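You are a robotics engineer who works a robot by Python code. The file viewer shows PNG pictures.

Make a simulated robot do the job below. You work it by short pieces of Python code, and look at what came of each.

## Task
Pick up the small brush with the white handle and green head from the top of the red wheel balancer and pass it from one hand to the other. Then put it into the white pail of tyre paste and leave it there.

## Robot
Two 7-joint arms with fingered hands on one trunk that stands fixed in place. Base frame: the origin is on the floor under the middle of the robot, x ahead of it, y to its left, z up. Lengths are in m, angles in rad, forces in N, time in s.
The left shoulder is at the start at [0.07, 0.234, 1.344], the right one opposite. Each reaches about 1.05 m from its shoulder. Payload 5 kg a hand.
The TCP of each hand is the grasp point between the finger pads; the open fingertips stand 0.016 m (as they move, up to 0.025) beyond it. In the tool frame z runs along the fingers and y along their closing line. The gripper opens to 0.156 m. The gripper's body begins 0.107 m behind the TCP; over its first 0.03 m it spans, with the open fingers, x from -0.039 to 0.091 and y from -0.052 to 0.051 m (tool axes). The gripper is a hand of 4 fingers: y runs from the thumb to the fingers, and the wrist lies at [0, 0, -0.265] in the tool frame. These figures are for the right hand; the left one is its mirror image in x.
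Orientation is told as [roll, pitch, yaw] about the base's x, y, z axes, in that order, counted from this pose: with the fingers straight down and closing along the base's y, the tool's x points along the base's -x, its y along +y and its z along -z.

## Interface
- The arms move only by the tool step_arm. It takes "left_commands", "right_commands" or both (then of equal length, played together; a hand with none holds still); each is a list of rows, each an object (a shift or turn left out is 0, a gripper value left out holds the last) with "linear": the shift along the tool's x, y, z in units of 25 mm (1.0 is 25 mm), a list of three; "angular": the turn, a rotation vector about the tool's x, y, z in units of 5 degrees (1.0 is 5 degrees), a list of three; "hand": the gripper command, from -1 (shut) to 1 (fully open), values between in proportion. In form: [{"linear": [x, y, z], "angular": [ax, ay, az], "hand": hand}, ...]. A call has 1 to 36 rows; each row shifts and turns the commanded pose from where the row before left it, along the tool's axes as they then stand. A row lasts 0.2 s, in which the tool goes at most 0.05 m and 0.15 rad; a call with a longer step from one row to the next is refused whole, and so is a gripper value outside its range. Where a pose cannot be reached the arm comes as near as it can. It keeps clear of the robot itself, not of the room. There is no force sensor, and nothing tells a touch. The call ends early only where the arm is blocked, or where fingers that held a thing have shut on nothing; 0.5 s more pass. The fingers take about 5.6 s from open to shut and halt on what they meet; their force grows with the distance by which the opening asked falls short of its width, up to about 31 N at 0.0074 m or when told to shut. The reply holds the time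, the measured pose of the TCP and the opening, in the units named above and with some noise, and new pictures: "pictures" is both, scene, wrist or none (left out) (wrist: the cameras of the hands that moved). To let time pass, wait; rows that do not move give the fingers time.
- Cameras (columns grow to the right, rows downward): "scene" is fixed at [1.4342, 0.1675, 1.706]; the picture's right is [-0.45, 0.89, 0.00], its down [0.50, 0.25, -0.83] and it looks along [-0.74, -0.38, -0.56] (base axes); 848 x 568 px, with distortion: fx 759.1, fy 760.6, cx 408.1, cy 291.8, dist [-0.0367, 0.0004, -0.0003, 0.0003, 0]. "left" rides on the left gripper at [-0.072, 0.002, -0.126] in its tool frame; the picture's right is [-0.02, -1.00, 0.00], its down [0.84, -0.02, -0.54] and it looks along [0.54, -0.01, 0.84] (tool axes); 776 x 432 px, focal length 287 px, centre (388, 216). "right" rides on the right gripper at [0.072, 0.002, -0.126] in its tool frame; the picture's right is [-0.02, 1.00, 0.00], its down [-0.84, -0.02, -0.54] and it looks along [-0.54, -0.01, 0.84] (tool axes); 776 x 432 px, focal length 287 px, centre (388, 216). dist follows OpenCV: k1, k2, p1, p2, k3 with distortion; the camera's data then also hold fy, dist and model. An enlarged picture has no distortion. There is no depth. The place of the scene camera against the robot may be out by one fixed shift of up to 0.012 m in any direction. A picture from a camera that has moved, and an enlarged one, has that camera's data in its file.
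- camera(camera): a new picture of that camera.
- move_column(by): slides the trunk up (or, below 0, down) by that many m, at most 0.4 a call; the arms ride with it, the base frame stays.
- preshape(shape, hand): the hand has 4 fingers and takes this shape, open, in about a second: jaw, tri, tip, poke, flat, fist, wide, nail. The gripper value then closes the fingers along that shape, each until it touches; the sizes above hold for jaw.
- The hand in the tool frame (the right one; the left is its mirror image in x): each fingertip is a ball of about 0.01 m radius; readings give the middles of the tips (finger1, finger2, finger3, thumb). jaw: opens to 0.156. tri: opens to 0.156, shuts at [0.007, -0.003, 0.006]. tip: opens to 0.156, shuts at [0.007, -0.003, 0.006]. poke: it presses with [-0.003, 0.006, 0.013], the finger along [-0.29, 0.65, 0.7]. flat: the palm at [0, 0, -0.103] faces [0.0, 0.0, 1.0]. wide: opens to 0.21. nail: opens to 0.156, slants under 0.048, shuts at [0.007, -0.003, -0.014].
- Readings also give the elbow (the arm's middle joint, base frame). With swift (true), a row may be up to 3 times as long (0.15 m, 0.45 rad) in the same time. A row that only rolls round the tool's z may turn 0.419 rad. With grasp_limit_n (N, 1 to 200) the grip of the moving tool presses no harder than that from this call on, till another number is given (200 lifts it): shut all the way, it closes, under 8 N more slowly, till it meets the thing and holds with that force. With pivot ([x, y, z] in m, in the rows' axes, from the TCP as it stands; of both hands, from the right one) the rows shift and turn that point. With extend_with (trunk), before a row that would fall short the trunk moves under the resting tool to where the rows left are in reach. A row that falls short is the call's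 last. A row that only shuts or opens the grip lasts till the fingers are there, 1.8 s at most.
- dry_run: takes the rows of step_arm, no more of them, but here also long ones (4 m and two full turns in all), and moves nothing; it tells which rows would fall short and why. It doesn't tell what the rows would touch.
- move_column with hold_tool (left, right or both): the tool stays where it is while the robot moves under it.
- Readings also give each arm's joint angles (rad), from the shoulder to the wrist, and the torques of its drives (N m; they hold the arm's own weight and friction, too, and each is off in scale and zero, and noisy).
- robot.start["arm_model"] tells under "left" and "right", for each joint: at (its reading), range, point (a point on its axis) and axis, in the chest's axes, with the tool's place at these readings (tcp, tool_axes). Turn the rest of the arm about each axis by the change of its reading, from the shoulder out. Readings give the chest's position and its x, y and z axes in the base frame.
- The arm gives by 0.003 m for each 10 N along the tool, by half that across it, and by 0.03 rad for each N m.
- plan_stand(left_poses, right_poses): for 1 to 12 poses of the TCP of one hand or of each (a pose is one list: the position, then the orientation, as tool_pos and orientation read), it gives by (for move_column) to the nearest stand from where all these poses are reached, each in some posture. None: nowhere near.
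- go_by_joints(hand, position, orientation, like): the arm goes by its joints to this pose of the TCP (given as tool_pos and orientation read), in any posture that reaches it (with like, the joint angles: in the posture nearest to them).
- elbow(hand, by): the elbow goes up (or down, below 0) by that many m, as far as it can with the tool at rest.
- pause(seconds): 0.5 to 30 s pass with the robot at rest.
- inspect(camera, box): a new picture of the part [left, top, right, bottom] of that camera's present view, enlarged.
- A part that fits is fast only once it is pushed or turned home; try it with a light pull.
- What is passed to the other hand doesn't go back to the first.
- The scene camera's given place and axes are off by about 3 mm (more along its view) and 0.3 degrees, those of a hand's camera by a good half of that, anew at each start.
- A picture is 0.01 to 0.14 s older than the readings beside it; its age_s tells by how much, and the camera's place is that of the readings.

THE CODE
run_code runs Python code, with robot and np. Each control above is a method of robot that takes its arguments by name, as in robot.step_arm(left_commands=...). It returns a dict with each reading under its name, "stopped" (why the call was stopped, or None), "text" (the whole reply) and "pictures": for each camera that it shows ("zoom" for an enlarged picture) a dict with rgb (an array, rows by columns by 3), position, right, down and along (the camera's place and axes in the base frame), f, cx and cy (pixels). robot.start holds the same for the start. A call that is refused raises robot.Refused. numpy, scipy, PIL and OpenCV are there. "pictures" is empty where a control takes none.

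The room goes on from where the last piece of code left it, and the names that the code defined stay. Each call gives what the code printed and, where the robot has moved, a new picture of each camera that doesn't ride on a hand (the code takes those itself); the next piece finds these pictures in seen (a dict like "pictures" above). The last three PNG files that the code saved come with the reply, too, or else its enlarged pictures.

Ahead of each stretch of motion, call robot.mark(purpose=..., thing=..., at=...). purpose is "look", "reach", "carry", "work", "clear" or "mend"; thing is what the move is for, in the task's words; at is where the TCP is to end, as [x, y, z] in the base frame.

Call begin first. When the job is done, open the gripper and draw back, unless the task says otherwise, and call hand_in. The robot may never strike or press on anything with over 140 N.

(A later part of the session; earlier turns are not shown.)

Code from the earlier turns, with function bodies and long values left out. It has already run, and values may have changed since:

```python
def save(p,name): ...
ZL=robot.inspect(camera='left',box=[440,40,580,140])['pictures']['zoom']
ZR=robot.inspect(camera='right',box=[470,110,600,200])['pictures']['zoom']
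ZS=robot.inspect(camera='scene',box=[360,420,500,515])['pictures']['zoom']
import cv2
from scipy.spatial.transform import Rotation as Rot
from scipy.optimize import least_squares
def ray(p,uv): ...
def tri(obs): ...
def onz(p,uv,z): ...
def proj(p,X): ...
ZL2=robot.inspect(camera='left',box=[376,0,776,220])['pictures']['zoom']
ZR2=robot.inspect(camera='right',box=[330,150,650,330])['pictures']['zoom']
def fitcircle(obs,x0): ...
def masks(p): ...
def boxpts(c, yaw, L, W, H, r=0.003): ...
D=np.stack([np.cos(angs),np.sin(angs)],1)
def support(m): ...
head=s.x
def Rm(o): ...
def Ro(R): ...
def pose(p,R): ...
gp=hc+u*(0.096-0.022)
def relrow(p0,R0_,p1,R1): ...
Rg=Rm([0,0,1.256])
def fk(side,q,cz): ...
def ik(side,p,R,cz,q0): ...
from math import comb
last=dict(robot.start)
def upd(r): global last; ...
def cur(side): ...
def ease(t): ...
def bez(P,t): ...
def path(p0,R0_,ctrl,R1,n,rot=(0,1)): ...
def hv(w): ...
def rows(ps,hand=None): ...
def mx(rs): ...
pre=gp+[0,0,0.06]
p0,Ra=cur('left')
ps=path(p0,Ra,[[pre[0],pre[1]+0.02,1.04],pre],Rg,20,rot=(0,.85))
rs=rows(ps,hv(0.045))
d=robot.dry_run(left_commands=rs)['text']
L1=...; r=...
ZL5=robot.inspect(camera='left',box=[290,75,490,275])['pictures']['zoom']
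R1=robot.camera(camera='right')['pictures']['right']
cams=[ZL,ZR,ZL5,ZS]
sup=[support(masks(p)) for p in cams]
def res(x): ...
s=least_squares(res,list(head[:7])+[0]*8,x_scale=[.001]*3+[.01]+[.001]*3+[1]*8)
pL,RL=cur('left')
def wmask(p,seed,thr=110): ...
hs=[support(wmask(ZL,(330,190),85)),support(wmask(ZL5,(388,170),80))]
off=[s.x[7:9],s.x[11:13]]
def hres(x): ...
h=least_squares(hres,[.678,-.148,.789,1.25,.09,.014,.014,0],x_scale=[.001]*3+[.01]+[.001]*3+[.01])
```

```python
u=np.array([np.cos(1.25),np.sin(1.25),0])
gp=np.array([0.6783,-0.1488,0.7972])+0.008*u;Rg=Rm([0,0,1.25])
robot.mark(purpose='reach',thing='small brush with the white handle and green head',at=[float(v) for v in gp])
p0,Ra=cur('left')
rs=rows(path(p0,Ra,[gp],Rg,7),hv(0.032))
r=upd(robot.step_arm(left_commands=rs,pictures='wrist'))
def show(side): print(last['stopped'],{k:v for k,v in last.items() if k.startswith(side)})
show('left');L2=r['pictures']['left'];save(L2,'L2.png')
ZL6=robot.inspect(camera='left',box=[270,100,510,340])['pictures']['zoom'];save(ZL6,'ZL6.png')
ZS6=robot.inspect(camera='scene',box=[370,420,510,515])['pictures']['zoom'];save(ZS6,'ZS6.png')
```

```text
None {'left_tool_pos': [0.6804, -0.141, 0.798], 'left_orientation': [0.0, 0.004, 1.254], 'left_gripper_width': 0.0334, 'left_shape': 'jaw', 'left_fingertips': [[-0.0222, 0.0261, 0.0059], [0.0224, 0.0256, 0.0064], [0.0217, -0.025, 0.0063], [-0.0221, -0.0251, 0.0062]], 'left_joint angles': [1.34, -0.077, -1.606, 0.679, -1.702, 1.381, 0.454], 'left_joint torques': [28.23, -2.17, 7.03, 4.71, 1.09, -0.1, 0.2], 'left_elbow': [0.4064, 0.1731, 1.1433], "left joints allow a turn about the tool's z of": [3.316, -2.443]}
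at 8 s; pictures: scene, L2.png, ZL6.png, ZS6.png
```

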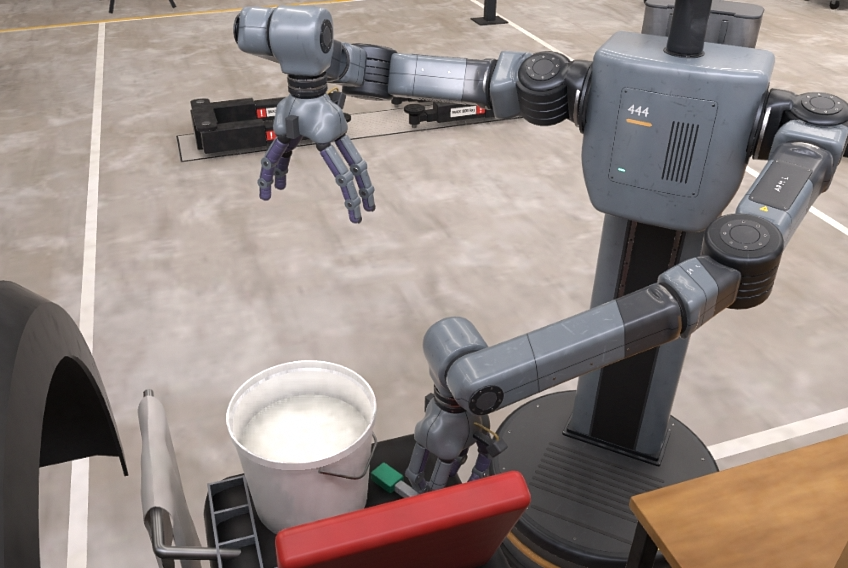

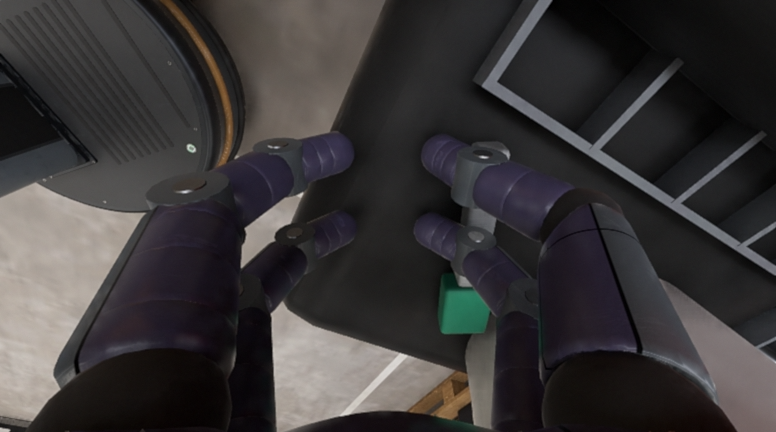

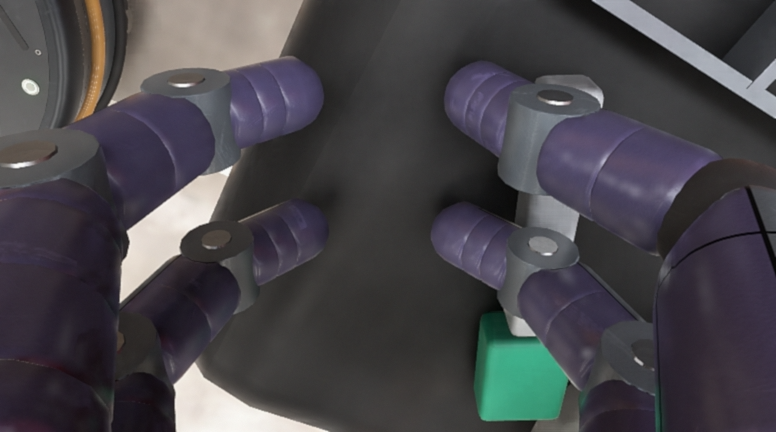

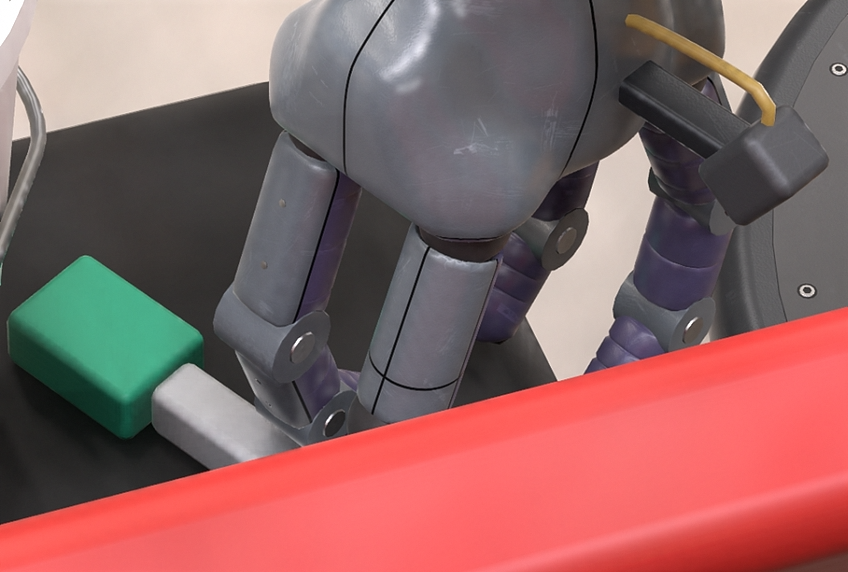

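```python
ZS7=robot.inspect(camera='scene',box=[340,430,480,525])['pictures']['zoom'];save(ZS7,'ZS7.png')
ZR7=robot.inspect(camera='right',box=[480,130,620,240])['pictures']['zoom'];save(ZR7,'ZR7.png')
ZL7=robot.inspect(camera='left',box=[380,60,620,350])['pictures']['zoom'];save(ZL7,'ZL7.png')
head0=s.x.copy()
sp=support(masks(ZS7))
def r1(x,z=head0[2]):
    return ((proj(ZS7,boxpts(np.r_[x[:2],z],x[2],*head0[4:7]))+head0[13:15])@D.T).max(0)-sp
f=least_squares(r1,[.7,-.22,1.25]);print(f.x,np.std(f.fun))
print(onz(ZL6,(520,420),.797),onz(ZL6,(568,80),.7955),onz(ZL6,(547,215),.7955))
```

```text
[ 0.7047 -0.2409  1.3022] 1.4369806169991461
[ 0.6997 -0.2645  0.797 ] [ 0.733  -0.1291  0.7955] [ 0.7227 -0.1693  0.7955]
at 8 s; pictures: ZS7.png, ZR7.png, ZL7.png
```

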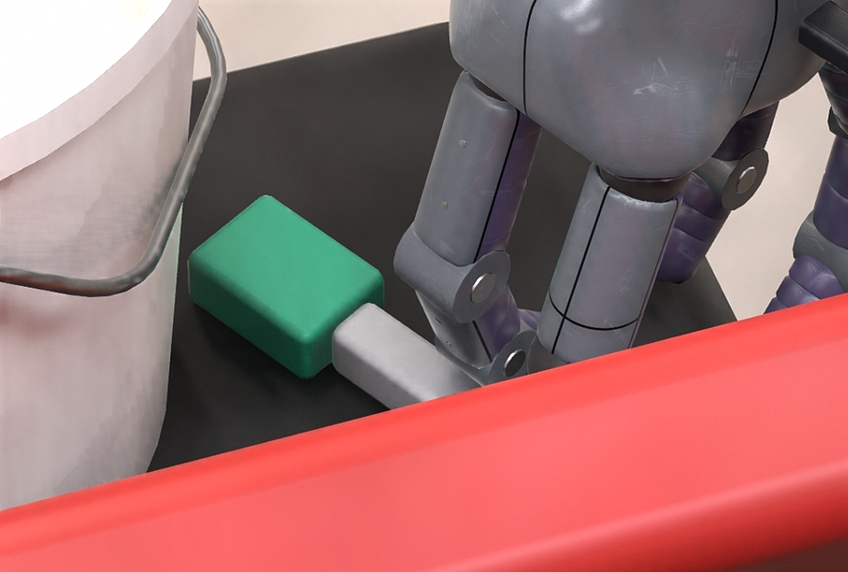

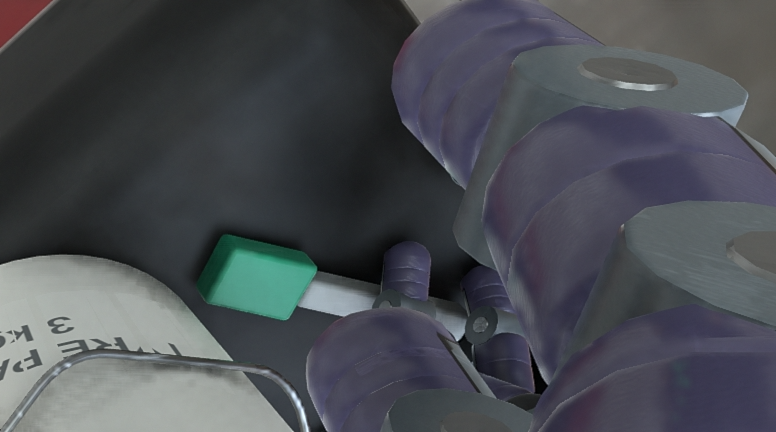

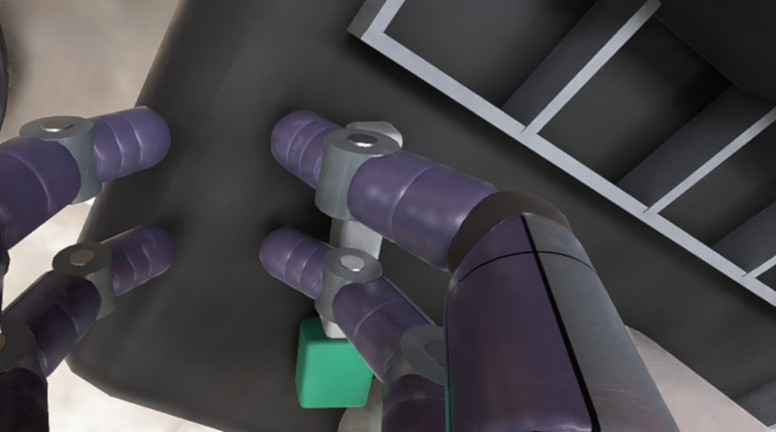

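```python
ZS8=robot.inspect(camera='scene',box=[210,340,520,550])['pictures']['zoom'];save(ZS8,'ZS8.png')
ZR8=robot.inspect(camera='right',box=[400,185,580,350])['pictures']['zoom'];save(ZR8,'ZR8.png')
ZL8=robot.inspect(camera='left',box=[440,0,776,300])['pictures']['zoom'];save(ZL8,'ZL8.png')
print('tray corner',*tri([(L1,(455,67)),(L2,(482,87)),(ZL,(240,25)),(ZR,(489,360))]))
for uv in [(482,87),(600,170),(700,240)]: print(onz(L2,uv,0.795))
print('base corner',onz(L2,(474,80),.78))
sp=support(masks(ZR7))
f2=least_squares(lambda x:((proj(ZR7,boxpts(np.r_[x[:2],head0[2]],x[2],*head0[4:7]))+head0[9:11]*.8)@D.T).max(0)-sp,[.7,-.22,1.25]);print(f2.x,np.std(f2.fun))
for uv in [(480,415),(562,417),(481,316),(517,215),(578,215),(545,78),(596,80)]: print(uv,onz(ZL6,uv,.795))
```

```text
tray corner [ 0.7317 -0.1023  0.7979] [0.0007, 0.0006, 0.0011, 0.0006]
[ 0.7325 -0.1036  0.795 ]
[ 0.7829 -0.1578  0.795 ]
[ 0.8414 -0.2205  0.795 ]
base corner [ 0.7331 -0.1032  0.78  ]
[ 0.7069 -0.238   1.3018] 0.26855096542006596
(480, 415) [ 0.6847 -0.2596  0.795 ]
(562, 417) [ 0.7162 -0.2706  0.795 ]
(481, 316) [ 0.6958 -0.2053  0.795 ]
(517, 215) [ 0.7142 -0.1671  0.795 ]
(578, 215) [ 0.7317 -0.1724  0.795 ]
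(545, 78) [ 0.7276 -0.1271  0.795 ]
(596, 80) [ 0.74   -0.1314  0.795 ]
at 8 s; pictures: ZS8.png, ZR8.png, ZL8.png
```

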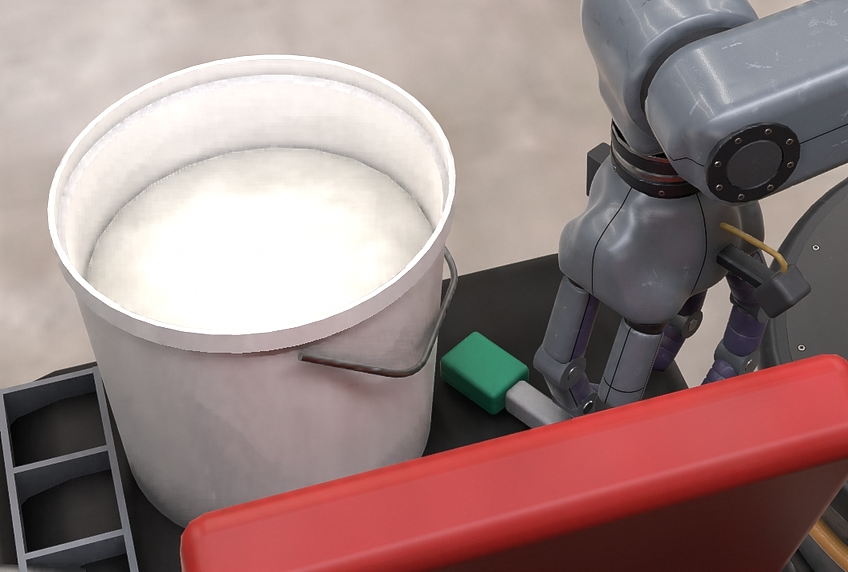

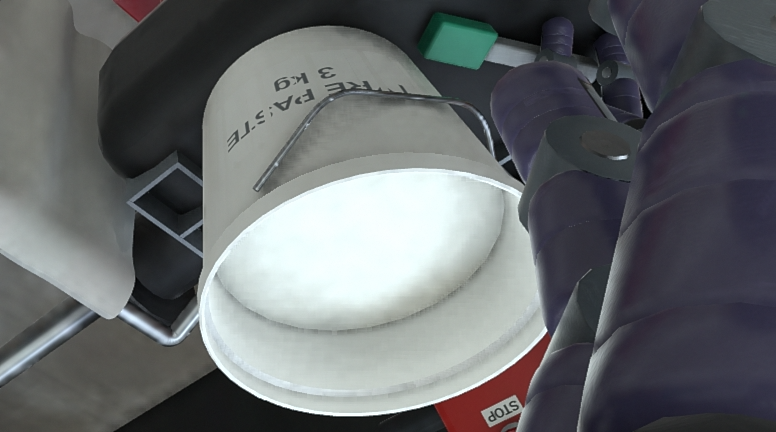

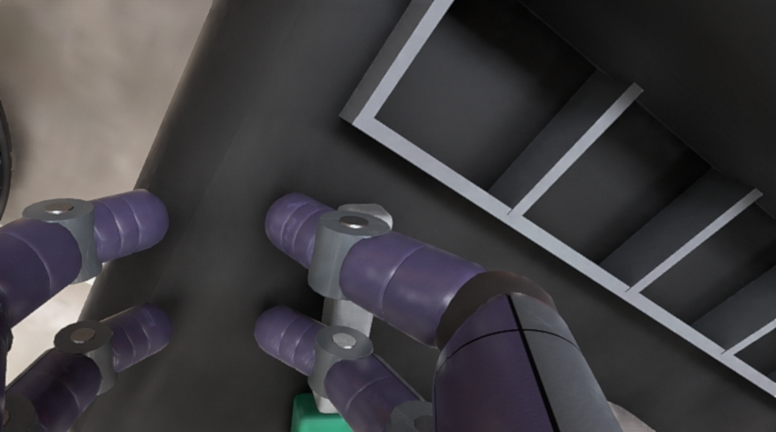

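```python
ZS9=robot.inspect(camera='scene',box=[380,360,520,490])['pictures']['zoom'];save(ZS9,'ZS9.png')
ZS10=robot.inspect(camera='scene',box=[230,60,400,230])['pictures']['zoom'];save(ZS10,'ZS10.png')
ZR9=robot.inspect(camera='right',box=[500,130,776,400])['pictures']['zoom'];save(ZR9,'ZR9.png')
```

```text
at 8 s; pictures: ZS9.png, ZS10.png, ZR9.png
```

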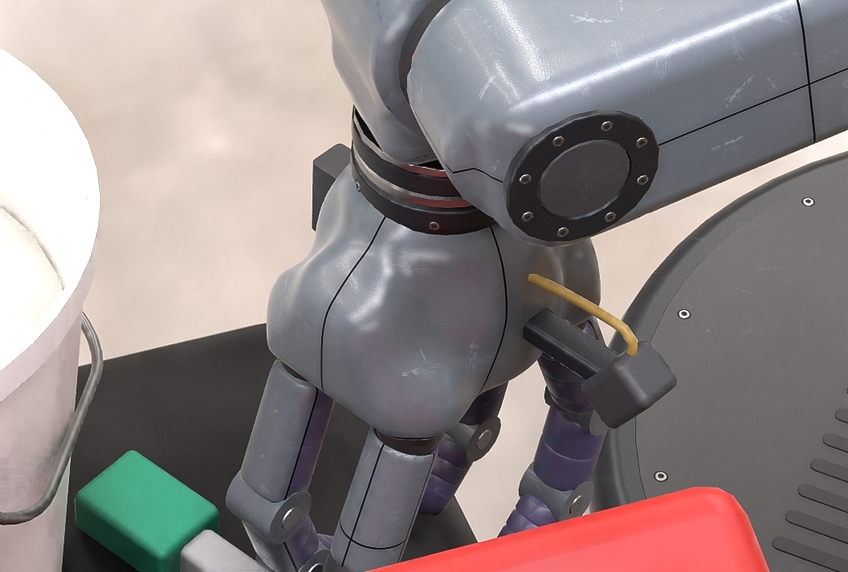

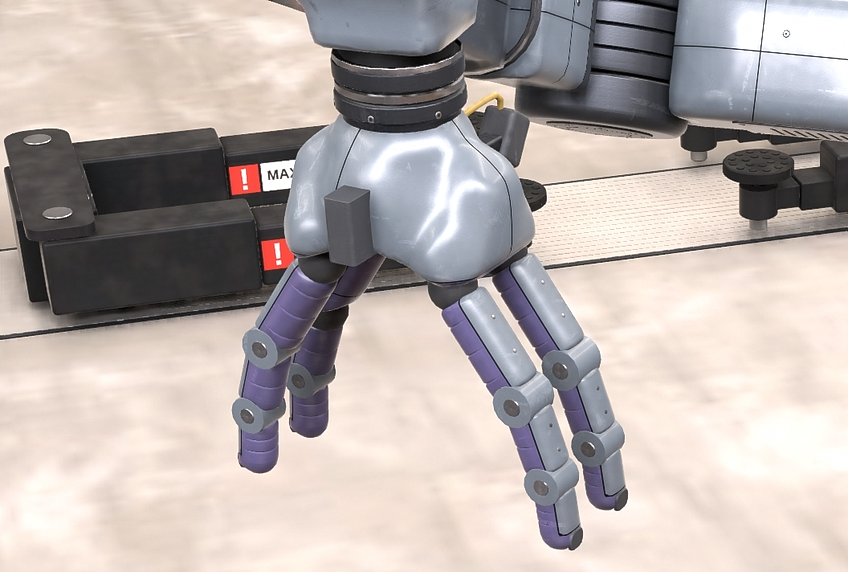

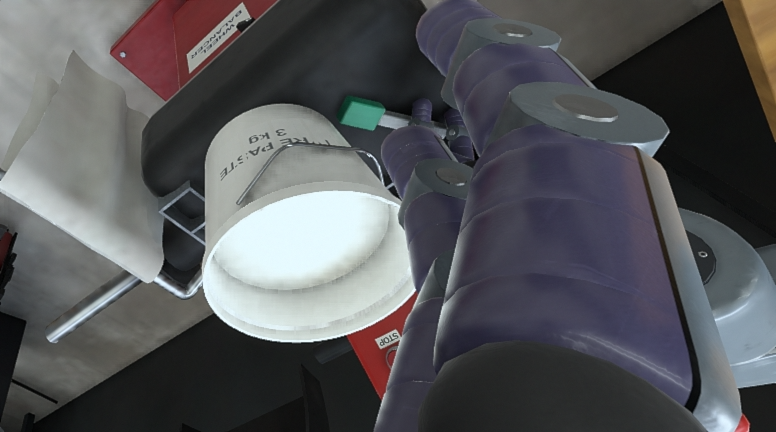

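```python
pL,RL=cur('left')
def intool(p,uv,pT,RT,ax,val):
    o,d=ray(p,uv);o=RT.T@(o-pT);d=RT.T@d;return o+d*(val-o[ax])/d[ax]
for uv in [(187,185),(278,145),(483,153)]: print('knuckle',intool(L2,uv,pL,RL,0,-0.034))
for uv in [(294,233),(476,236),(530,297)]: print('knuckle far',intool(L2,uv,pL,RL,0,0.010))
pR,RR=cur('right')
for uv in [(260,350),(246,415),(512,408),(542,487),(258,455),(556,532),(320,262),(452,286),(325,195),(347,203),(347,265)]: print('R',intool(ZS10,uv,pR,RR,0,-0.034))
print(proj(ZS10,np.array(last['right_fingertips'])@RR.T+pR))
# pail rim outer edge, hand cameras + scene with free shift
ro=[(ZR8,uv) for uv in [(199,318),(222,374),(280,405),(360,416),(440,403),(510,368)]]+[(ZR2,uv) for uv in [(201,250),(477,215),(320,339),(243,313),(430,302)]]+[(ZL2,uv) for uv in [(640,221),(740,200),(600,217)]]
print(fitcircle(ro,[0.78,-0.33,0.96,0.107]))
def shifted(p,dv):
    q=dict(p);q['position']=np.array(p['position'])+dv;return q
dS=-(head0[13]*np.array(ZS['right'])+head0[14]*np.array(ZS['down']))*1.23/ZS['f'];print(dS)
Z8=shifted(ZS8,dS)
ro2=ro+[(Z8,uv) for uv in [(48,215),(280,55),(455,185),(140,91),(400,96)]]
print(fitcircle(ro2,[0.78,-0.33,0.96,0.107]))
print('W',*tri([(ZR8,(478,106)),(Z8,(455,280))]),*tri([(ZR8,(345,91)),(ZL2,(437,148))]),*tri([(ZR8,(345,91)),(ZR2,(300,85))]))
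for z in (.85,.86,.87,.88): print(z,onz(Z8,(412,372),z),onz(Z8,(455,280),z),onz(ZR8,(478,106),z),onz(L1,(478,346),z))
```

```text
knuckle [-0.034   0.0557 -0.0553]
knuckle [-0.034   0.0415 -0.022 ]
knuckle [-0.034  -0.0339 -0.026 ]
knuckle far [ 0.01    0.0437 -0.0174]
knuckle far [ 0.01   -0.0419 -0.0173]
knuckle far [ 0.01   -0.0522 -0.054 ]
R [-0.034  -0.0734 -0.0499]
R [-0.034  -0.0866 -0.0124]
R [-0.034   0.0685 -0.0504]
R [-0.034   0.0827 -0.0129]
R [-0.034  -0.0821  0.0085]
R [-0.034   0.0892  0.0094]
R [-0.034  -0.0325 -0.1028]
R [-0.034   0.0399 -0.105 ]
R [-0.034  -0.026  -0.1365]
R [-0.034  -0.0142 -0.1348]
R [-0.034  -0.0173 -0.1042]
[[610.0989 475.4019]
 [564.0037 515.6963]
 [262.6272 439.9705]
 [313.4448 404.6239]]
(array([ 0.7809, -0.3317,  0.9697,  0.1044]), array([ 0.001 ,  0.002 , -0.0004,  0.0003,  0.0018,  0.0017,  0.0027,
        0.    , -0.0013, -0.0048, -0.0012, -0.0012, -0.0007, -0.    ]))
[-0.0035 -0.0011  0.0053]
(array([ 0.7837, -0.3314,  0.967 ,  0.1055]), array([-0.0001,  0.0014, -0.0005,  0.0007,  0.0027,  0.0027,  0.0017,
        0.0003, -0.0021, -0.0059, -0.0014,  0.0011,  0.0029,  0.0015,
        0.0024,  0.0001, -0.0009, -0.0012, -0.0055]))
W [ 0.7117 -0.2522  0.8667] [0.002, 0.002] [ 0.7108 -0.3126  0.8191] [0.0189, 0.0189] [ 0.6588 -0.362   0.9265] [0.0043, 0.0043]
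0.85 [ 0.7702 -0.2495  0.85  ] [ 0.6987 -0.2621  0.85  ] [ 0.7226 -0.2411  0.85  ] [ 0.7068 -0.2958  0.85  ]
0.86 [ 0.7779 -0.2447  0.86  ] [ 0.7072 -0.2571  0.86  ] [ 0.7154 -0.2467  0.86  ] [ 0.7063 -0.2792  0.86  ]
0.87 [ 0.7856 -0.2399  0.87  ] [ 0.7157 -0.2522  0.87  ] [ 0.7083 -0.2523  0.87  ] [ 0.7058 -0.2626  0.87  ]
0.88 [ 0.7932 -0.235   0.88  ] [ 0.7242 -0.2472  0.88  ] [ 0.7012 -0.258   0.88  ] [ 0.7053 -0.246   0.88  ]
at 8 s; pictures: none, as the robot has not moved
```

```python
gp=np.array([0.7228,-0.1702,0.7972]);Rg=Rm([0,0,1.305])
robot.mark(purpose='mend',thing='small brush with the white handle and green head',at=[float(v) for v in gp])
p0,Ra=cur('left')
rs=rows(path(p0,Ra,[p0+[0,0,.035],p0+[0.005,-0.003,.045],gp+[0,0,.045],gp+[0,0,.028]],Rg,9),hv(0.029))
r=upd(robot.step_arm(left_commands=rs,pictures='wrist'));show('left')
L3=r['pictures']['left'];save(L3,'L3.png')
ZL9=robot.inspect(camera='left',box=[270,85,510,325])['pictures']['zoom'];save(ZL9,'ZL9.png')
```

```text
None {'left_tool_pos': [0.7208, -0.1689, 0.8239], 'left_orientation': [-0.002, -0.006, 1.302], 'left_gripper_width': 0.0302, 'left_shape': 'jaw', 'left_fingertips': [[-0.022, 0.0245, 0.0059], [0.0224, 0.0242, 0.0056], [0.0222, -0.0232, 0.0063], [-0.0215, -0.0243, 0.0056]], 'left_joint angles': [1.461, -0.405, -2.506, 0.171, -0.703, 1.333, 0.25], 'left_joint torques': [30.59, -0.58, 1.7, -6.2, 1.1, 0.05, 0.16], 'left_elbow': [0.378, 0.0755, 1.162], "left joints allow a turn about the tool's z of": [0.0, 0.0]}
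at 12 s; pictures: scene, L3.png, ZL9.png
```

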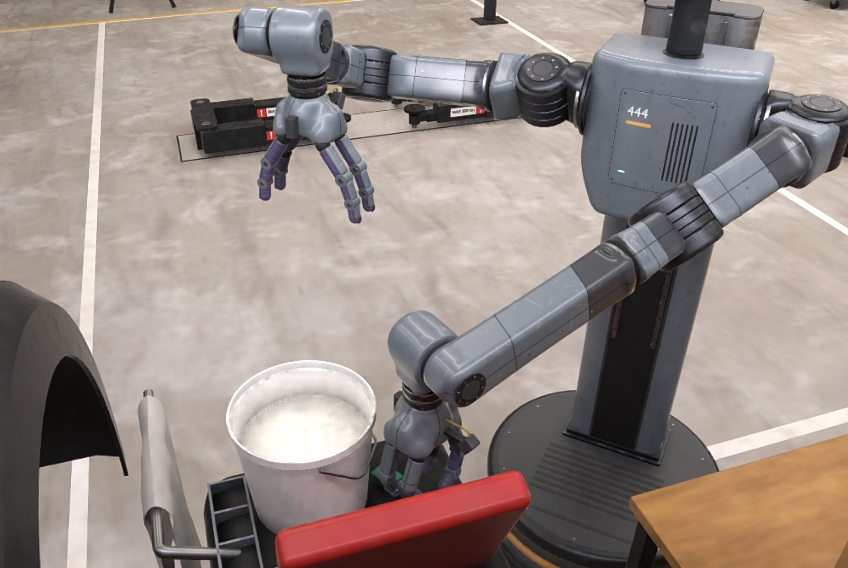

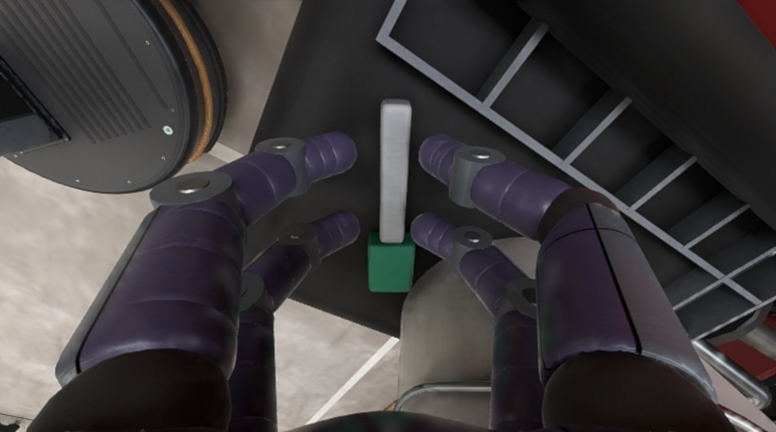

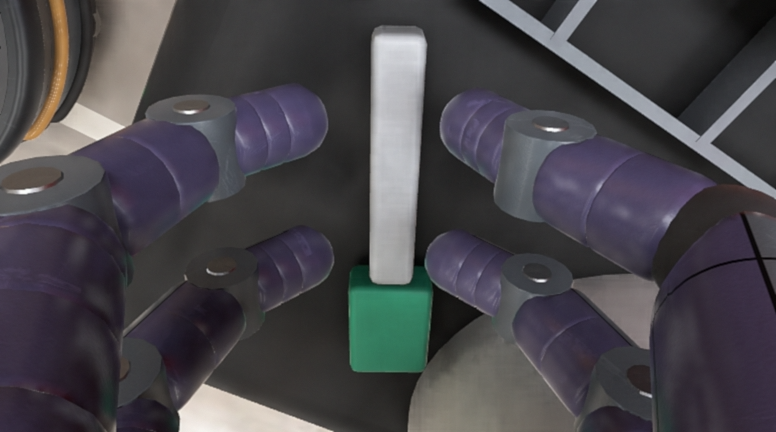

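```python
print(r['text'][:600])
pL,RL=cur('left')
for uv in [(399,30),(392,282),(388,371)]:
    P=onz(ZL9,uv,.7955);print(P,RL.T@(P-pL))
print(robot.dry_run(left_commands=rows(path(pL,RL,[gp],Rg,4)))['text'])
print(robot.plan_stand(left_poses=[pose(gp,Rg)])['text'])
print('tray corner',*tri([(L1,(455,67)),(L2,(482,87)),(L3,(376,39))]))
print('head far edge',*tri([(ZL9,(388,371)),(ZL6,(520,421))]))
print('handle end',*tri([(ZL9,(399,27)),(ZL6,(568,75))]))
```

```text
t: 11.7
left_tool_pos: [0.7208, -0.1689, 0.8239]
left_orientation: [-0.002, -0.006, 1.302]
left_gripper_width: 0.0302
left_shape: jaw
left_fingertips: [[-0.022, 0.0245, 0.0059], [0.0224, 0.0242, 0.0056], [0.0222, -0.0232, 0.0063], [-0.0215, -0.0243, 0.0056]]
left_joint angles: [1.461, -0.405, -2.506, 0.171, -0.703, 1.333, 0.25]
left_joint torques: [30.59, -0.58, 1.7, -6.2, 1.1, 0.05, 0.16]
left_elbow: [0.378, 0.0755, 1.162]
right_tool_pos: [0.4972, -0.4772, 1.1381]
right_orientation: [0.0, 0.0, -0.001]
right_gripper_width: 0.1557
right_shape: jaw
right_fingertips: [[0.0222, 0.087, 0.006], [-0.
[ 0.7351 -0.1297  0.7955] [-0.0415 -0.0033  0.0287]
[ 0.712  -0.2169  0.7955] [ 0.0488 -0.0042  0.0281]
[ 0.699  -0.2632  0.7955] [ 0.0969 -0.004   0.0278]
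left hand would fall short: row 1, 3 (row 1: joint 2, 3 at its end (1 is at the shoulder); short by 0.005 m and 0.0 rad; the last pose is in reach with the trunk moved by -0.05 m; with extend_with the robot looks for a place from which the rows are in reach)
left fingertips at the last pose, as now bent (base frame): [[0.707, -0.144, 0.79], [0.696, -0.186, 0.79], [0.741, -0.199, 0.79], [0.753, -0.156, 0.79]]
by: None
tray corner [ 0.7317 -0.102   0.8001] [0.0009, 0.0006, 0.0015]
head far edge [ 0.7001 -0.2573  0.8017] [0.0006, 0.0006]
handle end [ 0.735  -0.1304  0.789 ] [0.0003, 0.0003]
at 12 s; pictures: scene
```

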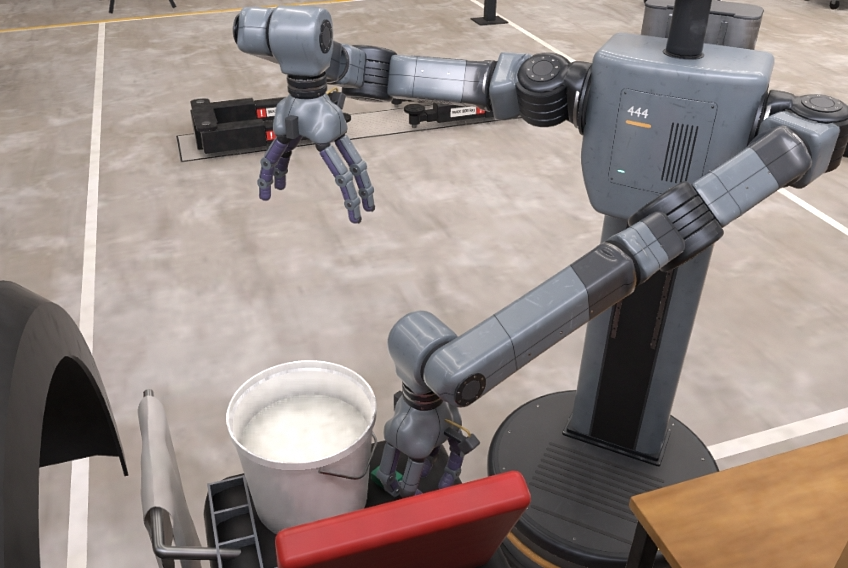

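```python
robot.mark(purpose='reach',thing='small brush with the white handle and green head',at=[0.721,-0.169,0.7972])
r=upd(robot.move_column(by=-0.0268));show('left')
L4=robot.camera(camera='left')['pictures']['left'];save(L4,'L4.png')
ZL10=robot.inspect(camera='left',box=[270,100,510,340])['pictures']['zoom'];save(ZL10,'ZL10.png')
```

```text
None {'left_tool_pos': [0.7203, -0.1695, 0.798], 'left_orientation': [-0.002, -0.004, 1.302], 'left_gripper_width': 0.0301, 'left_shape': 'jaw', 'left_fingertips': [[-0.022, 0.0245, 0.0059], [0.0224, 0.0242, 0.0056], [0.0222, -0.0232, 0.0063], [-0.0215, -0.0243, 0.0056]], 'left_joint angles': [1.457, -0.408, -2.529, 0.164, -0.679, 1.335, 0.246], 'left_joint torques': [28.86, -1.14, 0.79, -5.96, 0.84, 0.11, 0.19], 'left_elbow': [0.3811, 0.077, 1.1363], "left joints allow a turn about the tool's z of": [0.0, 0.0]}
at 13 s; pictures: scene, L4.png, ZL10.png
```

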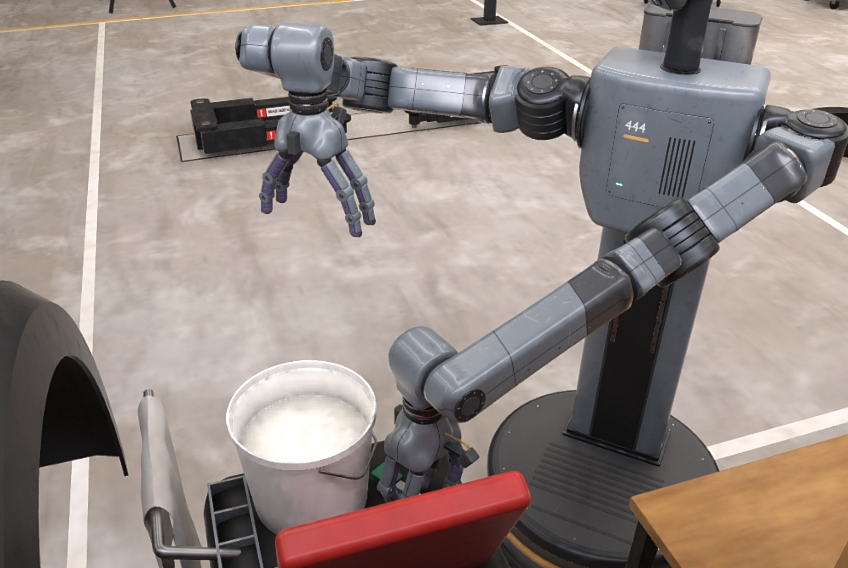

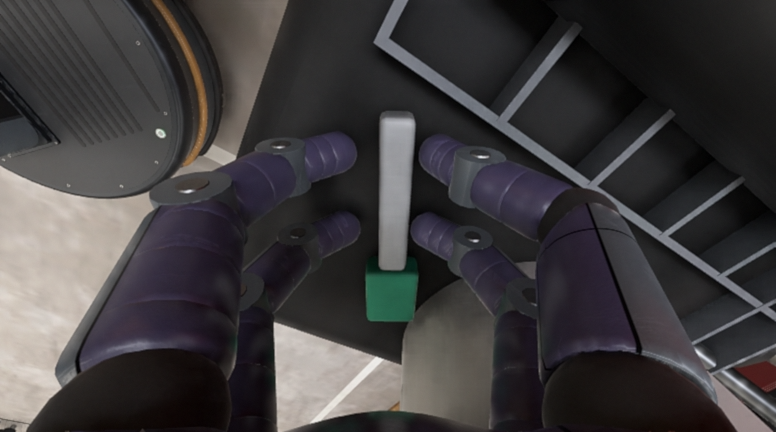

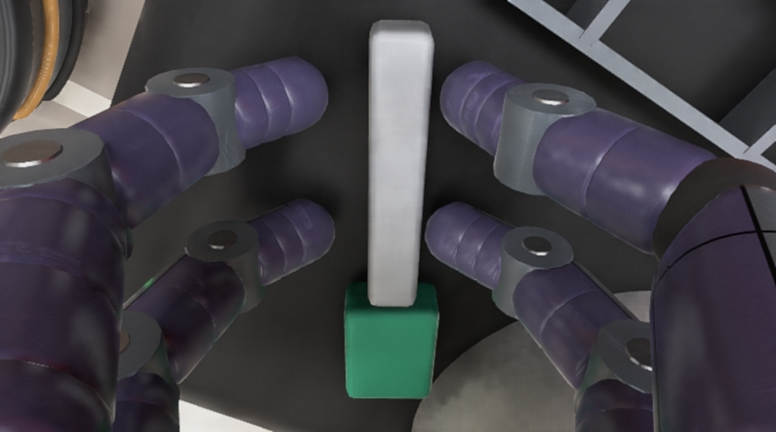

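```python
print('head far edge',*tri([(ZL9,(388,371)),(ZL10,(388,398))]))
print('root',*tri([(ZL9,(392,283)),(ZL10,(392,306))]))
r=upd(robot.step_arm(left_commands=[{'hand':-1}],grasp_limit_n=15,pictures='wrist'));show('left')
ZL11=robot.inspect(camera='left',box=[270,100,510,340])['pictures']['zoom'];save(ZL11,'ZL11.png')
ZR11=robot.inspect(camera='right',box=[500,150,620,240])['pictures']['zoom'];save(ZR11,'ZR11.png')
```

```text
head far edge [ 0.7017 -0.2512  0.8068] [0.0002, 0.0002]
root [ 0.7137 -0.2081  0.8077] [0.0002, 0.0002]
None {'left_tool_pos': [0.7206, -0.1696, 0.7977], 'left_orientation': [-0.002, -0.006, 1.302], 'left_gripper_width': 0.0125, 'left_shape': 'jaw', 'left_fingertips': [[-0.0213, 0.0161, 0.0064], [0.022, 0.0152, 0.0047], [0.0215, -0.0156, 0.0053], [-0.0221, -0.0136, 0.0055]], 'left_joint angles': [1.457, -0.408, -2.529, 0.166, -0.679, 1.335, 0.246], 'left_joint torques': [28.21, -1.58, 0.82, -6.5, 0.9, 0.18, 0.21], 'left_elbow': [0.3811, 0.077, 1.1363], "left joints allow a turn about the tool's z of": [3.142, -2.618]}
at 14 s; pictures: scene, ZL11.png, ZR11.png
```

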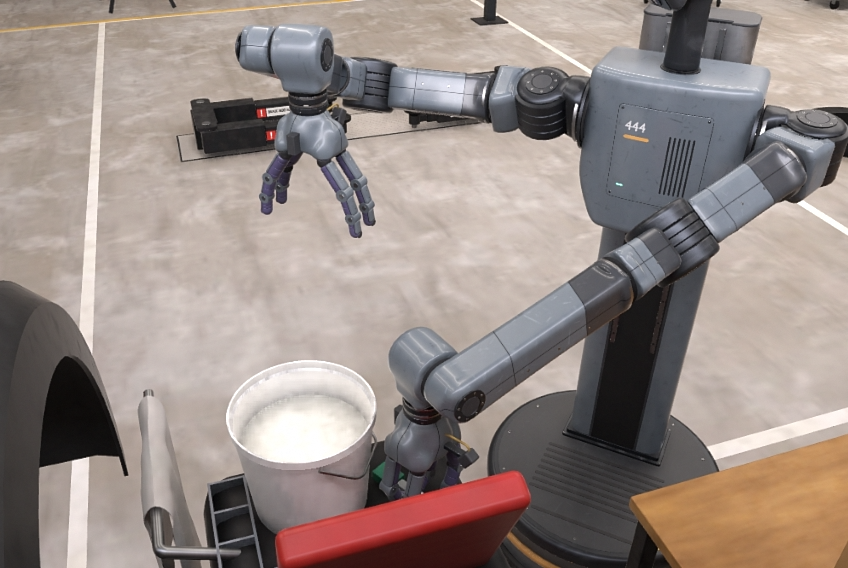

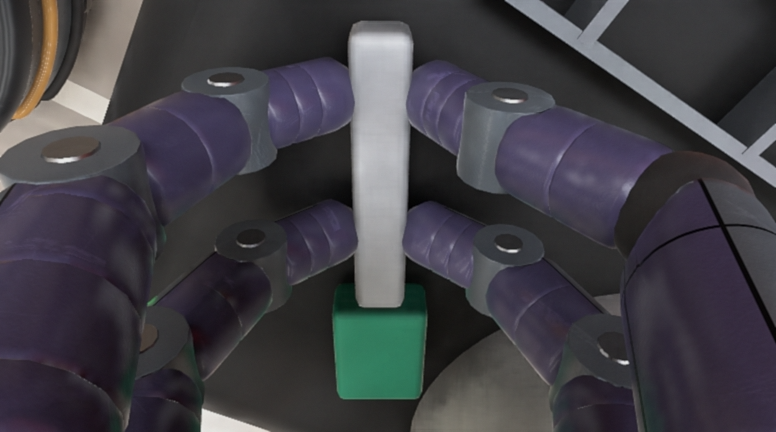

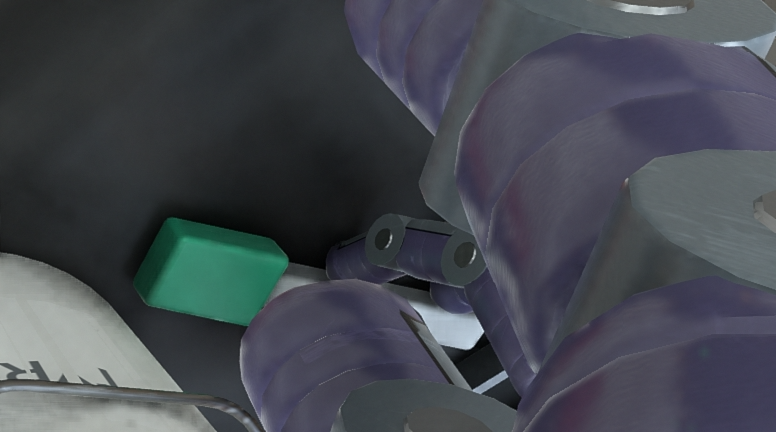

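```python
HL=np.array([0.655,-0.16,1.04]);RHL=Rm([-0.785,0,0])
robot.mark(purpose='reach',thing='green head of the small brush, to pass it to the other hand',at=[0.585,-0.16,1.04])
r=upd(robot.preshape(shape='tri',hand='right'));show('right')
ZS12=robot.inspect(camera='scene',box=[230,80,400,250])['pictures']['zoom'];save(ZS12,'ZS12.png')
R2=robot.camera(camera='right')['pictures']['right'];save(R2,'R2.png')
pL,RL=cur('left')
psL=path(pL,RL,[pL+[-0.004,0.003,.04],[0.64,-0.125,0.83],[0.62,-0.12,0.95],HL],RHL,24,rot=(.25,1))
rsL=rows(psL);print(mx(rsL));print(robot.dry_run(left_commands=rsL)['text'])
PC=np.array([0.7835,-0.332])
for p,R in psL:
    cs=np.array([[.097,-.016,0],[.097,.016,0],[.052,-.016,0],[.042,-.052,-.13],[-.091,0,-.12]])@R.T+p
    print(np.round(p,3),np.round(np.linalg.norm(cs[:4,:2]-PC,axis=1),3),round(cs[4,0]+cs[4,1],3))
```

```text
None {'right_tool_pos': [0.4985, -0.4786, 1.1115], 'right_orientation': [0.0, 0.0, -0.001], 'right_gripper_width': 0.1557, 'right_shape': 'tri', 'right_fingertips': [[0.0222, 0.087, 0.006], [-0.0229, 0.0873, 0.0065], [-0.0226, -0.0872, 0.0065], [0.0214, -0.0871, 0.006]], 'right_joint angles': [1.094, 1.478, -0.658, 1.679, -1.567, 2.011, 1.752], 'right_joint torques': [14.91, 8.07, 14.25, -0.29, 1.15, -0.04, 0.06], 'right_elbow': [0.1283, -0.5813, 1.1952]}
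(np.float64(0.01949767305808731), np.float64(0.12377667431381234))
every row is in reach
left fingertips at the last pose, as now bent (base frame): [[0.677, -0.152, 1.023], [0.633, -0.152, 1.024], [0.633, -0.174, 1.045], [0.677, -0.174, 1.044]]
[ 0.72  -0.17   0.798] [0.098 0.127 0.124 0.11 ] 0.662
[ 0.72  -0.169  0.799] [0.098 0.128 0.124 0.11 ] 0.662
[ 0.72  -0.169  0.801] [0.098 0.128 0.125 0.111] 0.662
[ 0.719 -0.169  0.804] [0.1   0.129 0.126 0.112] 0.661
[ 0.717 -0.167  0.808] [0.102 0.131 0.128 0.113] 0.66
[ 0.714 -0.166  0.813] [0.105 0.135 0.131 0.116] 0.659
[ 0.709 -0.163  0.818] [0.111 0.14  0.136 0.119] 0.657
[ 0.703 -0.16   0.824] [0.118 0.148 0.142 0.125] 0.655
[ 0.695 -0.156  0.831] [0.129 0.16  0.151 0.134] 0.654
[ 0.687 -0.151  0.839] [0.143 0.174 0.161 0.146] 0.654
[ 0.678 -0.147  0.848] [0.159 0.191 0.173 0.16 ] 0.654
[ 0.669 -0.143  0.859] [0.177 0.209 0.186 0.177] 0.655
[ 0.66  -0.139  0.873] [0.195 0.226 0.199 0.194] 0.657
[ 0.653 -0.136  0.889] [0.213 0.244 0.211 0.212] 0.659
[ 0.647 -0.135  0.906] [0.229 0.259 0.222 0.229] 0.661
[ 0.643 -0.135  0.925] [0.244 0.272 0.232 0.245] 0.663
[ 0.64  -0.136  0.944] [0.256 0.282 0.239 0.257] 0.666
[ 0.64  -0.138  0.963] [0.265 0.29  0.244 0.268] 0.667
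[ 0.641 -0.141  0.982] [0.272 0.294 0.246 0.275] 0.669
[ 0.643 -0.145  0.998] [0.276 0.296 0.247 0.28 ] 0.67
[ 0.646 -0.15   1.013] [0.278 0.296 0.247 0.283] 0.671
[ 0.65  -0.154  1.024] [0.278 0.294 0.245 0.284] 0.671
[ 0.652 -0.157  1.033] [0.278 0.293 0.243 0.284] 0.671
[ 0.654 -0.159  1.038] [0.277 0.291 0.242 0.284] 0.671
[ 0.655 -0.16   1.04 ] [0.277 0.291 0.242 0.284] 0.671
at 15 s; pictures: scene, ZS12.png, R2.png
```

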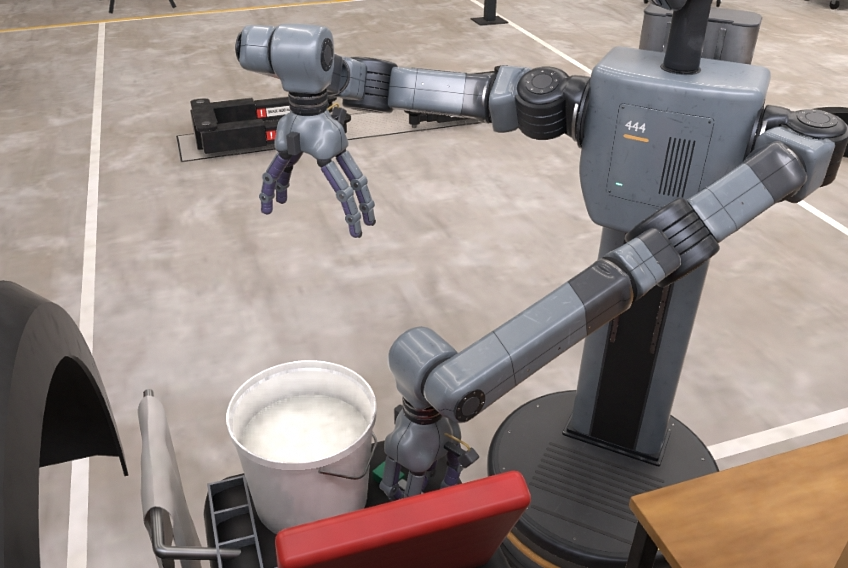

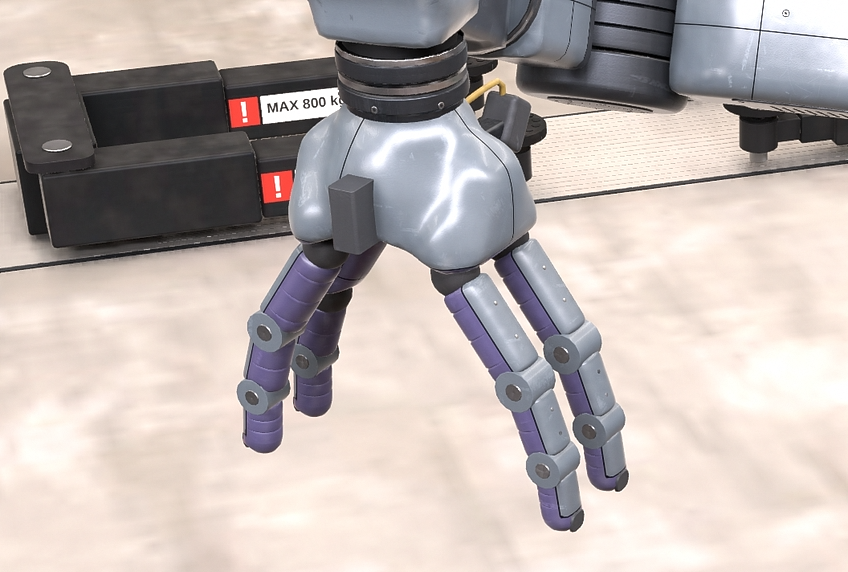

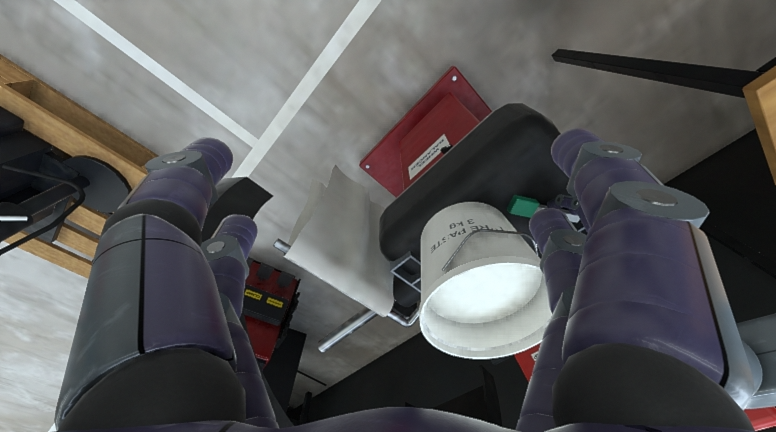

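```python
psL=path(pL,RL,[pL+[-0.003,0.002,.035],pL+[-0.012,0.007,.04],[0.62,-0.12,0.80],[0.62,-0.12,0.95],HL],RHL,24,rot=(.3,1))
rsL=rows(psL)
RHR=Rm([0.785,0,0])@Rot.from_euler('y',-np.radians(12)).as_matrix();print(RHR[:,2])
headc=HL+RHL@np.array([0.072,0,0.008])
preR=headc-RHR@np.array([0.007,-0.003,0.006])-0.075*RHR[:,2]
pR,RR=cur('right')
psR=path(pR,RR,[preR-0.08*RHR[:,2],preR],RHR,24,rot=(0,.9));rsR=rows(psR,hv(0.042))
print(mx(rsL),mx(rsR),preR)
for (p,R),(q,Q) in list(zip(psL,psR))[::2]:
    cs=np.array([[.097,-.016,0],[.042,-.052,-.13]])@R.T+p
    A=np.array([[.097,0,0],[0,0,0],[0,0,-.06],[0,0,-.13],[0,0,-.265]])@R.T+p;B=np.array([[0,0.05,0],[0,0,-.06],[0,0,-.13],[0,0,-.265]])@Q.T+q
    print(np.round(p,3),np.round(np.linalg.norm(cs[:,:2]-PC,axis=1),3),np.linalg.norm(A[:,None]-B[None],axis=2).min().round(3))
d=robot.dry_run(left_commands=rsL,right_commands=rsR)['text'];print(d)
```

```text
[ 0.2079  0.6914 -0.6919]
(np.float64(0.023701158095951202), np.float64(0.13298972770951398)) (np.float64(0.01909952306062694), np.float64(0.0562326650844099)) [ 0.573  -0.2206  1.0935]
[ 0.72  -0.17   0.798] [0.098 0.11 ] 0.343
[ 0.72  -0.169  0.801] [0.098 0.111] 0.335
[ 0.719 -0.168  0.809] [0.1   0.112] 0.315
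[ 0.714 -0.166  0.818] [0.105 0.115] 0.286
[ 0.705 -0.161  0.825] [0.116 0.123] 0.251
[ 0.688 -0.153  0.833] [0.141 0.144] 0.217
[ 0.667 -0.144  0.848] [0.179 0.178] 0.192
[ 0.648 -0.136  0.875] [0.22  0.219] 0.186
[ 0.638 -0.134  0.916] [0.253 0.254] 0.188
[ 0.638 -0.138  0.963] [0.272 0.275] 0.162
[ 0.644 -0.147  1.004] [0.279 0.284] 0.131
[ 0.652 -0.156  1.031] [0.278 0.285] 0.103
[ 0.655 -0.16   1.04 ] [0.277 0.284] 0.094
every row is in reach
left fingertips at the last pose, as now bent (base frame): [[0.677, -0.152, 1.023], [0.633, -0.152, 1.024], [0.633, -0.174, 1.044], [0.677, -0.173, 1.044]]
right fingertips at the last pose, as now bent (base frame): [[0.552, -0.151, 1.147], [0.595, -0.157, 1.153], [0.595, -0.28, 1.03], [0.552, -0.274, 1.024]]
at 15 s; pictures: scene
```

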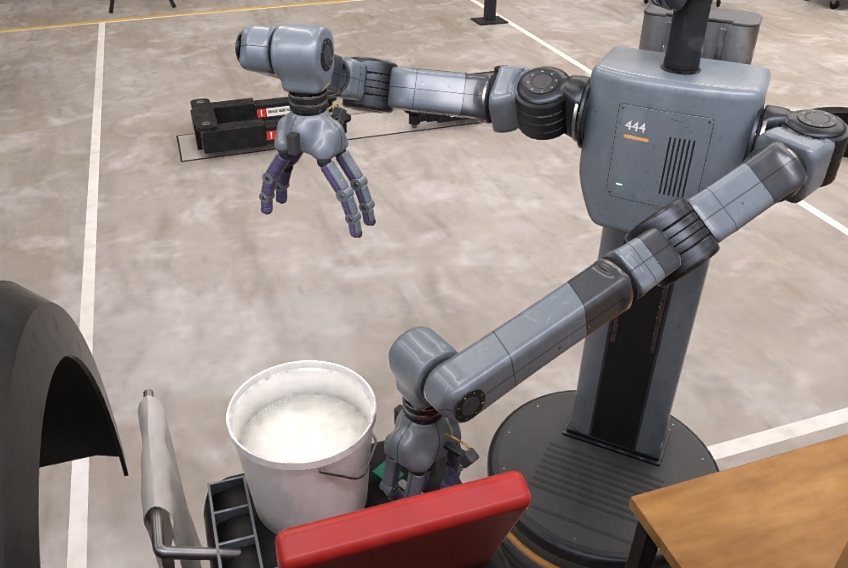

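```python
robot.mark(purpose='carry',thing='small brush, to pass it from one hand to the other',at=[float(v) for v in HL])
r=upd(robot.step_arm(left_commands=rsL,right_commands=rsR,pictures='wrist'));show('left');show('right');print(last['t'])
L5=r['pictures']['left'];R5=r['pictures']['right'];save(L5,'L5.png');save(R5,'R5.png')
ZS13=robot.inspect(camera='scene',box=[300,200,540,380])['pictures']['zoom'];save(ZS13,'ZS13.png')
```

```text
None {'left_tool_pos': [0.6546, -0.1589, 1.0398], 'left_orientation': [-0.785, -0.005, -0.004], 'left_gripper_width': 0.0125, 'left_shape': 'jaw', 'left_fingertips': [[-0.0213, 0.0161, 0.0064], [0.022, 0.0152, 0.0047], [0.0215, -0.0156, 0.0053], [-0.0221, -0.0136, 0.0055]], 'left_joint angles': [1.607, 0.478, -1.642, 1.344, -0.935, 0.963, -0.915], 'left_joint torques': [28.72, 0.51, 14.07, 2.24, 2.0, -0.67, 0.14], 'left_elbow': [0.3959, 0.3654, 1.206], "left joints allow a turn about the tool's z of": [2.094, -4.538]}
None {'right_tool_pos': [0.5733, -0.2194, 1.0935], 'right_orientation': [0.792, -0.148, -0.145], 'right_gripper_width': 0.0428, 'right_shape': 'tri', 'right_fingertips': [[0.0223, 0.0304, 0.0061], [-0.0222, 0.0294, 0.0062], [-0.022, -0.0298, 0.006], [0.0214, -0.0299, 0.0057]], 'right_joint angles': [0.775, 1.375, -0.606, 1.84, -1.033, 1.271, 2.011], 'right_joint torques': [16.7, 10.13, 14.72, 0.79, 1.91, -0.81, 0.02], 'right_elbow': [0.1504, -0.5746, 1.1533], "right joints allow a turn about the tool's z of": [1.047, -5.061]}
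20.0
at 20 s; pictures: scene, L5.png, R5.png, ZS13.png
```

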